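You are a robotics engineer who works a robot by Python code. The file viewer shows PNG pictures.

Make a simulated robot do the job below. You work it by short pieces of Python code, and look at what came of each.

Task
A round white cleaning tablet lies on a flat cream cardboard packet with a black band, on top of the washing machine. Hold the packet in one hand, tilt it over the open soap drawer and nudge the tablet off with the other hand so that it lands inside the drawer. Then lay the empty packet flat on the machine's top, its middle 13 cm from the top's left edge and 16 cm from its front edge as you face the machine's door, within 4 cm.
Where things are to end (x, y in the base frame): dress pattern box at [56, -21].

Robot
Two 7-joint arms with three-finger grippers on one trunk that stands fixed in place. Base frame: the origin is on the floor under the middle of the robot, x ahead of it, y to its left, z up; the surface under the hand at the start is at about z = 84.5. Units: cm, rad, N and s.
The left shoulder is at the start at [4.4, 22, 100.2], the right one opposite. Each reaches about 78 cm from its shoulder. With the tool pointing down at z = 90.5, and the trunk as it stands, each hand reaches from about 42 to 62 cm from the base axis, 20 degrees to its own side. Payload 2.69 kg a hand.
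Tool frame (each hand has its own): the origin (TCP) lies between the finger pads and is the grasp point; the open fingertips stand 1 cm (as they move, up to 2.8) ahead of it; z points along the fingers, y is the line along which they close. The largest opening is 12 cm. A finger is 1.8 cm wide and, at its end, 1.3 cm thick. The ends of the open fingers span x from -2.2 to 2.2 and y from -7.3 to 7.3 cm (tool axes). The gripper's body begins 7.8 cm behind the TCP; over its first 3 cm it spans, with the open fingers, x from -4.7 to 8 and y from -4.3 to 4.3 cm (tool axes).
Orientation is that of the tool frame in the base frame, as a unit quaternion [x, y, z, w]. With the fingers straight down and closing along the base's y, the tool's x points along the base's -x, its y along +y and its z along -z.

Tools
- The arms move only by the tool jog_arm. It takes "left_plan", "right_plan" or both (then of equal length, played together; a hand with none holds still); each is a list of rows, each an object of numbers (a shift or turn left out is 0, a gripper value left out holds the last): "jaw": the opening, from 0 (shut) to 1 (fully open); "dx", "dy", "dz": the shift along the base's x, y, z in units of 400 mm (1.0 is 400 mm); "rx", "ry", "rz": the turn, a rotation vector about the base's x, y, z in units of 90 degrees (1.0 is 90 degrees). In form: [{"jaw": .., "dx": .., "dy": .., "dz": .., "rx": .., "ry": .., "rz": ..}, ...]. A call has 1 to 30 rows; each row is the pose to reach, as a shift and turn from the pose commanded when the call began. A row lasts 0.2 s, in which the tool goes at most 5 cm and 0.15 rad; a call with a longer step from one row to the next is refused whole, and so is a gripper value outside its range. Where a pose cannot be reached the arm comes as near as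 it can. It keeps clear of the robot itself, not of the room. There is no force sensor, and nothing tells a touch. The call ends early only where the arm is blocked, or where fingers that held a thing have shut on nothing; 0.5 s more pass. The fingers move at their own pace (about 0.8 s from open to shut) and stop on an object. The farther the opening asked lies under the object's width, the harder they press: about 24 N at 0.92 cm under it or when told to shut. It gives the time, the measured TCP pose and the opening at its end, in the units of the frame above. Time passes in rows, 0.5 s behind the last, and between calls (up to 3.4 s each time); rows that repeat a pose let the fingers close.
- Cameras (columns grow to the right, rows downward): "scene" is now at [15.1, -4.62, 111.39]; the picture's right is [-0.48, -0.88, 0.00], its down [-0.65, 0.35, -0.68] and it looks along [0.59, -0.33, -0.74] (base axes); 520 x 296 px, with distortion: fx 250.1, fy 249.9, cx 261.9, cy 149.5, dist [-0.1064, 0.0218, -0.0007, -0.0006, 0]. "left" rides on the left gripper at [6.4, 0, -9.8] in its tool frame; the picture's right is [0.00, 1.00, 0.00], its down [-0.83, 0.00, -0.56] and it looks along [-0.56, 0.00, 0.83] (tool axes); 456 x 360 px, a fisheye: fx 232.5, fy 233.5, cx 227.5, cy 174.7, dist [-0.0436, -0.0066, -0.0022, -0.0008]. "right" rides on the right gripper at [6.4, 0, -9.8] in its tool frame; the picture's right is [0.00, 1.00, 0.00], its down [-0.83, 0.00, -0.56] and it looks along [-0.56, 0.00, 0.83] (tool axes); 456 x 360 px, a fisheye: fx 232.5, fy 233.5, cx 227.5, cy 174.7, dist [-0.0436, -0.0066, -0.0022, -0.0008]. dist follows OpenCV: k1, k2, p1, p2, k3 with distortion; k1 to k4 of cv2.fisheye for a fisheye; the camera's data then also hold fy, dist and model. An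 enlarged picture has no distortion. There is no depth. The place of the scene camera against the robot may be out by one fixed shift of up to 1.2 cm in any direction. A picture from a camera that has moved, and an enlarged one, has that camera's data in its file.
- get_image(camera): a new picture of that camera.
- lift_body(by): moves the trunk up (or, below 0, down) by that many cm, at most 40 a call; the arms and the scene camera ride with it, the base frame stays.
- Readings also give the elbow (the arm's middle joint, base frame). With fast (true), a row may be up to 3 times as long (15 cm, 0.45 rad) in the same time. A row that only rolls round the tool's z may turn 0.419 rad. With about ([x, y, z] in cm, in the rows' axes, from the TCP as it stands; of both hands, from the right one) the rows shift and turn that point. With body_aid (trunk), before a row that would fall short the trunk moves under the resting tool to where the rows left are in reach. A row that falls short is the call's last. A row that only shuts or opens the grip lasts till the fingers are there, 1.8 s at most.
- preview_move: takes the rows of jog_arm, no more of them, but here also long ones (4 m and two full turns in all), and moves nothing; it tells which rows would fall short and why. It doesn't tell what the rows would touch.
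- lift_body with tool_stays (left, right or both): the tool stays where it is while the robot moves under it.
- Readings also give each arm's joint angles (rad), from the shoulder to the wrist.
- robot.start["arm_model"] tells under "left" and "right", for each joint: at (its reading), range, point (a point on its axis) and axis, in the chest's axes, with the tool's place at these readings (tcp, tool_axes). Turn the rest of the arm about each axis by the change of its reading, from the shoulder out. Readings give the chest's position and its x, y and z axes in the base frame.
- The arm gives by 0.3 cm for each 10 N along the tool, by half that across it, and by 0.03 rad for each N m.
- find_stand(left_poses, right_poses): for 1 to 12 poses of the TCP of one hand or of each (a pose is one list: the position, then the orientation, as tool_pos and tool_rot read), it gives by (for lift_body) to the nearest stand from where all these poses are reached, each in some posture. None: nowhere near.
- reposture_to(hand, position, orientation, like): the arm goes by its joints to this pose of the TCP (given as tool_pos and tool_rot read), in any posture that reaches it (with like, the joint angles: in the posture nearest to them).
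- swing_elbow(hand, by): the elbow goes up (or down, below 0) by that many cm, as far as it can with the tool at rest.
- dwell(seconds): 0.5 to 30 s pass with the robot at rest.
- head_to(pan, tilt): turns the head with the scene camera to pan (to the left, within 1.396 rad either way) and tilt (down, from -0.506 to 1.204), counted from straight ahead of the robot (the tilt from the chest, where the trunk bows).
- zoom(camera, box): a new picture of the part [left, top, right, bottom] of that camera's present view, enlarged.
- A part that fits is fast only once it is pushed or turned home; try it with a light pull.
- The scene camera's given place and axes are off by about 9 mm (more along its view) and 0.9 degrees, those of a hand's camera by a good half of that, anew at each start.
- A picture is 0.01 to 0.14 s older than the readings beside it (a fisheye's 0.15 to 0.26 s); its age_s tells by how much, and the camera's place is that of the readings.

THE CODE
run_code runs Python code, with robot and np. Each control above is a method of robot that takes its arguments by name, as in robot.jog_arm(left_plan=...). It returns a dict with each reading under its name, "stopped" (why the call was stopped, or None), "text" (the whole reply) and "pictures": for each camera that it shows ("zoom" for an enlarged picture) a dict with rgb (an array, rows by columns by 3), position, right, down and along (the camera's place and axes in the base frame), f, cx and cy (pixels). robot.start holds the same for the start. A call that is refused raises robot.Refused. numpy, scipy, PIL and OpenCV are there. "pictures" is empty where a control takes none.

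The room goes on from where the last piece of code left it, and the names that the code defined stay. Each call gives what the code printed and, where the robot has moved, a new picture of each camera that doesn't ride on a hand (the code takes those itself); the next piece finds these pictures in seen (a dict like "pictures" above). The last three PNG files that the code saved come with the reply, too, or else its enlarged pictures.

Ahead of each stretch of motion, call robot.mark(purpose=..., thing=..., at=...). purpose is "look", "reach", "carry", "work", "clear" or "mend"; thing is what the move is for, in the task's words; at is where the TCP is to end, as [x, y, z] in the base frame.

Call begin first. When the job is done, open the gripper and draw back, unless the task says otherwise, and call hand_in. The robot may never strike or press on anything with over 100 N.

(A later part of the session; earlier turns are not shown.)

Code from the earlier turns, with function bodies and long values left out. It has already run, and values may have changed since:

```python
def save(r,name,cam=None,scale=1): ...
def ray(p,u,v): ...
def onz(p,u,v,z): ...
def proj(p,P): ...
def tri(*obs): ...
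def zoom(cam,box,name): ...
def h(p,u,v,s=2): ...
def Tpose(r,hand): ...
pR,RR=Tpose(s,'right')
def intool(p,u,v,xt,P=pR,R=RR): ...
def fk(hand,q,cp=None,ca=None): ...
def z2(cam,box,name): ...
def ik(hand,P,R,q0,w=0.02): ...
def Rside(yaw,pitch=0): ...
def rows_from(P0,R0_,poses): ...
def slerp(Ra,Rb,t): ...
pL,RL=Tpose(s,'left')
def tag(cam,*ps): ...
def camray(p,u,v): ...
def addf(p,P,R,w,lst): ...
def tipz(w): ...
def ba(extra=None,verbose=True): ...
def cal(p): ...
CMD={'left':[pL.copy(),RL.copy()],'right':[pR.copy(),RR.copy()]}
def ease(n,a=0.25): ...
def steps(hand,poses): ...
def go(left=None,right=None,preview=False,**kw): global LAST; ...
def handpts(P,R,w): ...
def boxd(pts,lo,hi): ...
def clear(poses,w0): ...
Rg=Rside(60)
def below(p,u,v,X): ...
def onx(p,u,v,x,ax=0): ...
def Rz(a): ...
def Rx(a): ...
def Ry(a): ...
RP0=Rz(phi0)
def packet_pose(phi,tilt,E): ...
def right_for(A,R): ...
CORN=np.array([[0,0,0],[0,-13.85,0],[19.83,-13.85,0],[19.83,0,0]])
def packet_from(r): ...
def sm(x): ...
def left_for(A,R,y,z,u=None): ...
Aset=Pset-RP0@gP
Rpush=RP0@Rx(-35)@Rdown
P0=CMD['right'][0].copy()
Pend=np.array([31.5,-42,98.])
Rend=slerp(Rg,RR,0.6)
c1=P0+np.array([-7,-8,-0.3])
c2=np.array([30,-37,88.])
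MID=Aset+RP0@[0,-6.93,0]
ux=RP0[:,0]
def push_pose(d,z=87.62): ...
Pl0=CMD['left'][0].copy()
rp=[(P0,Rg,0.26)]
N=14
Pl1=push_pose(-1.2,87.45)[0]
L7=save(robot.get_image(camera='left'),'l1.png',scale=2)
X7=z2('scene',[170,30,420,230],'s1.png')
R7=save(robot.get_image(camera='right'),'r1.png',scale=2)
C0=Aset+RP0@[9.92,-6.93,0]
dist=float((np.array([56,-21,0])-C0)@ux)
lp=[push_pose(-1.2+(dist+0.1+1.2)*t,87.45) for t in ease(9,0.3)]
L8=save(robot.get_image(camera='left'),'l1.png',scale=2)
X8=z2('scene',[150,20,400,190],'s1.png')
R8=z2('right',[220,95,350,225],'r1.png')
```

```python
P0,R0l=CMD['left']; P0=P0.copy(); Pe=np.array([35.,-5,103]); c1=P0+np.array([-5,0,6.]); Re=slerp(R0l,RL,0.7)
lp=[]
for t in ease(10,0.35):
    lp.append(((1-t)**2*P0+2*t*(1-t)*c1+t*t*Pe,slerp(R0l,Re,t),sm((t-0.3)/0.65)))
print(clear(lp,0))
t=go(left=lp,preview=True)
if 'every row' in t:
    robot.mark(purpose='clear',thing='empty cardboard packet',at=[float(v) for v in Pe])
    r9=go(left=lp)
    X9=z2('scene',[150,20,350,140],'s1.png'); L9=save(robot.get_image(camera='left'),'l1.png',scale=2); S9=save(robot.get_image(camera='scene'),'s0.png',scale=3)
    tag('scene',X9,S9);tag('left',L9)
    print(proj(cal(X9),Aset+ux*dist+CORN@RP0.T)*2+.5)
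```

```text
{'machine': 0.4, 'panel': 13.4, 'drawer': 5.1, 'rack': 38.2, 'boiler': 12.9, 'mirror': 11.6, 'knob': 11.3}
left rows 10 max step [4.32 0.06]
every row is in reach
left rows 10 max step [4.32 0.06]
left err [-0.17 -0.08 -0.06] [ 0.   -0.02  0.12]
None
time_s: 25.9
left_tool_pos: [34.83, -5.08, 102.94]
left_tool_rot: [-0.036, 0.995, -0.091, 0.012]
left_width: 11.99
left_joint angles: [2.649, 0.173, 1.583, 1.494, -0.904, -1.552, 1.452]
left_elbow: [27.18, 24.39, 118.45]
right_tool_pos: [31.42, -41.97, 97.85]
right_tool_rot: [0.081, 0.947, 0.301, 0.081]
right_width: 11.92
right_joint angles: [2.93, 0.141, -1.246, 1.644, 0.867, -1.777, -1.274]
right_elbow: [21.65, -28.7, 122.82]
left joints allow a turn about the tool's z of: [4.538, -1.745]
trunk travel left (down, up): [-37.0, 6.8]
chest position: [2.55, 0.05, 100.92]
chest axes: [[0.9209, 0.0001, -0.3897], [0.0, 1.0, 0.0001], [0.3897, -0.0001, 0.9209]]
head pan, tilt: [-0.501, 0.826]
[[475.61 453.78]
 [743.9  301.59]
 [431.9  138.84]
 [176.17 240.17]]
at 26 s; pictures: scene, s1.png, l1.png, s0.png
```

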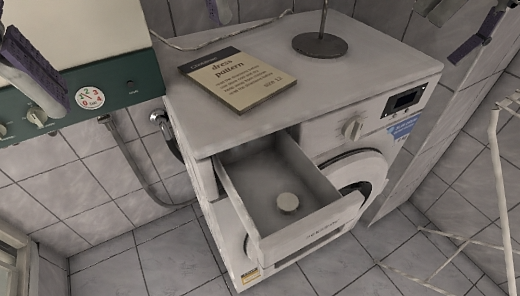

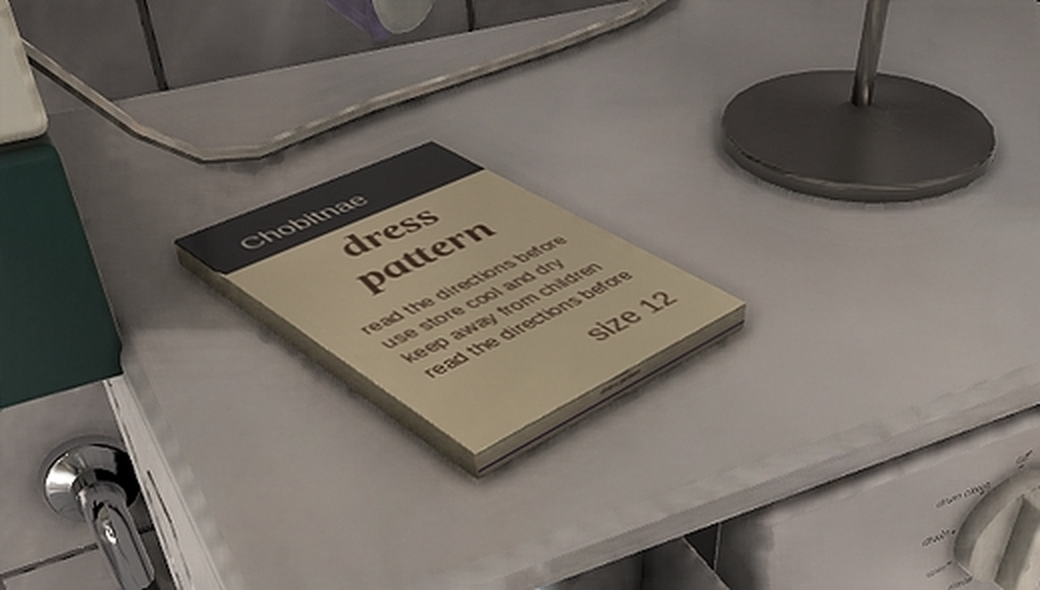

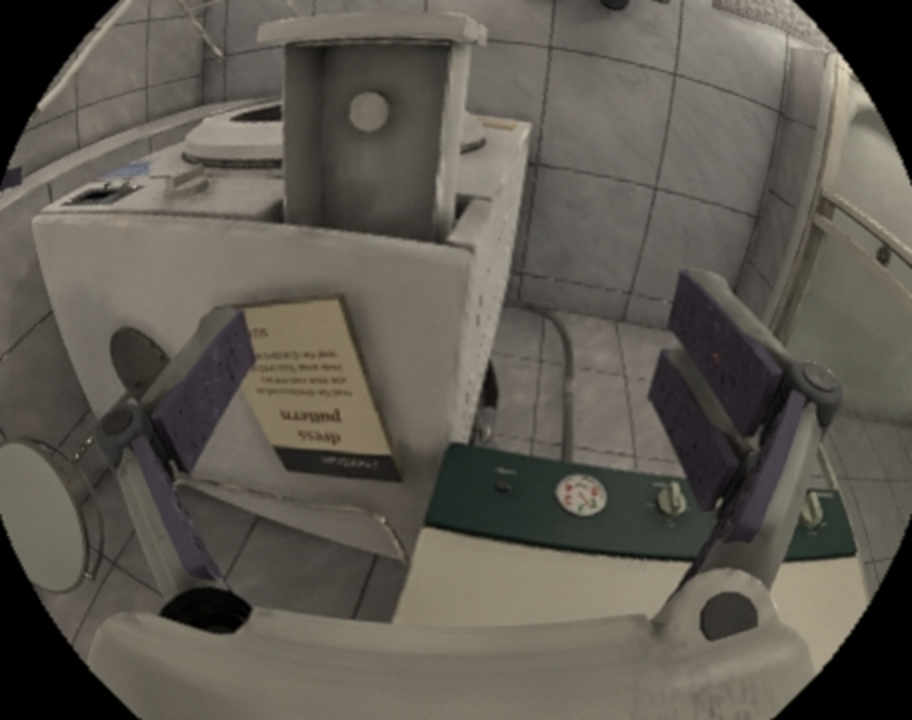

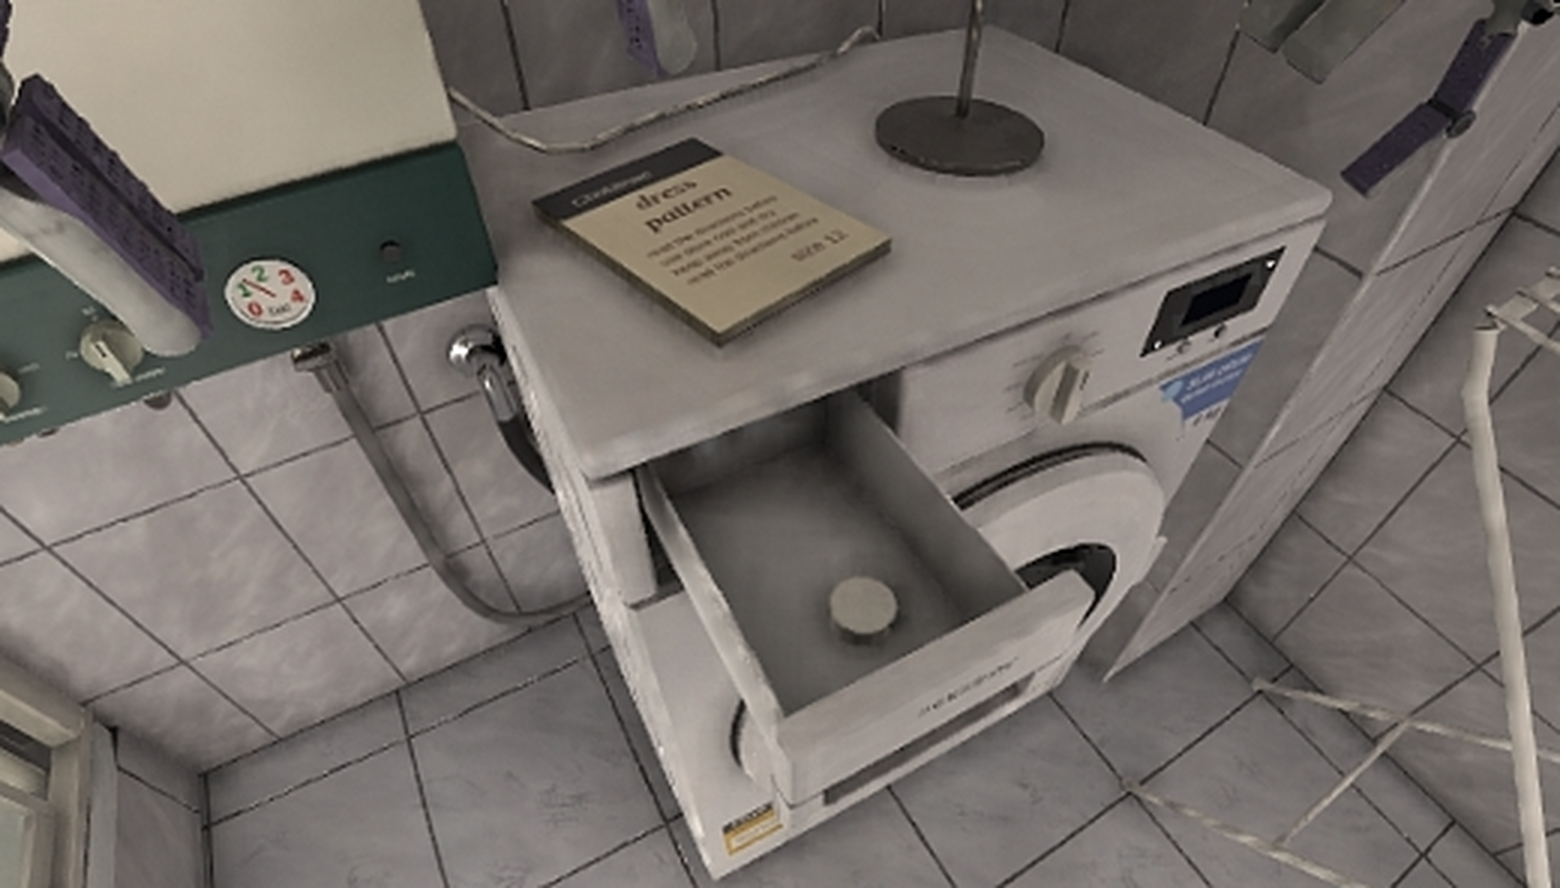

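```python
c=np.array([onz(*h(cal(X9),u,v),85.65) for u,v in((476,455),(745,305),(432,141),(175,242))]); print(c,c.mean(0))
print('front edge',onz(*h(cal(L9),285,222),83.7),onz(*h(cal(L9),445,241),83.7),'left edge',onz(*h(cal(L9),471,260),83.9),onz(*h(cal(L9),453,440),83.9))
```

```text
[[ 44.6  -16.74  85.65]
 [ 47.74 -30.07  85.65]
 [ 66.95 -25.36  85.65]
 [ 63.74 -11.96  85.65]] [ 55.76 -21.03  85.65]
front edge [ 39.61 -21.53  83.7 ] [39.88 -9.15 83.7 ] left edge [40.93 -7.25 83.9 ] [58.13 -7.44 83.9 ]
at 26 s; pictures: none, as the robot has not moved
```

Request:
hand_in()

```text
Handed in.
```

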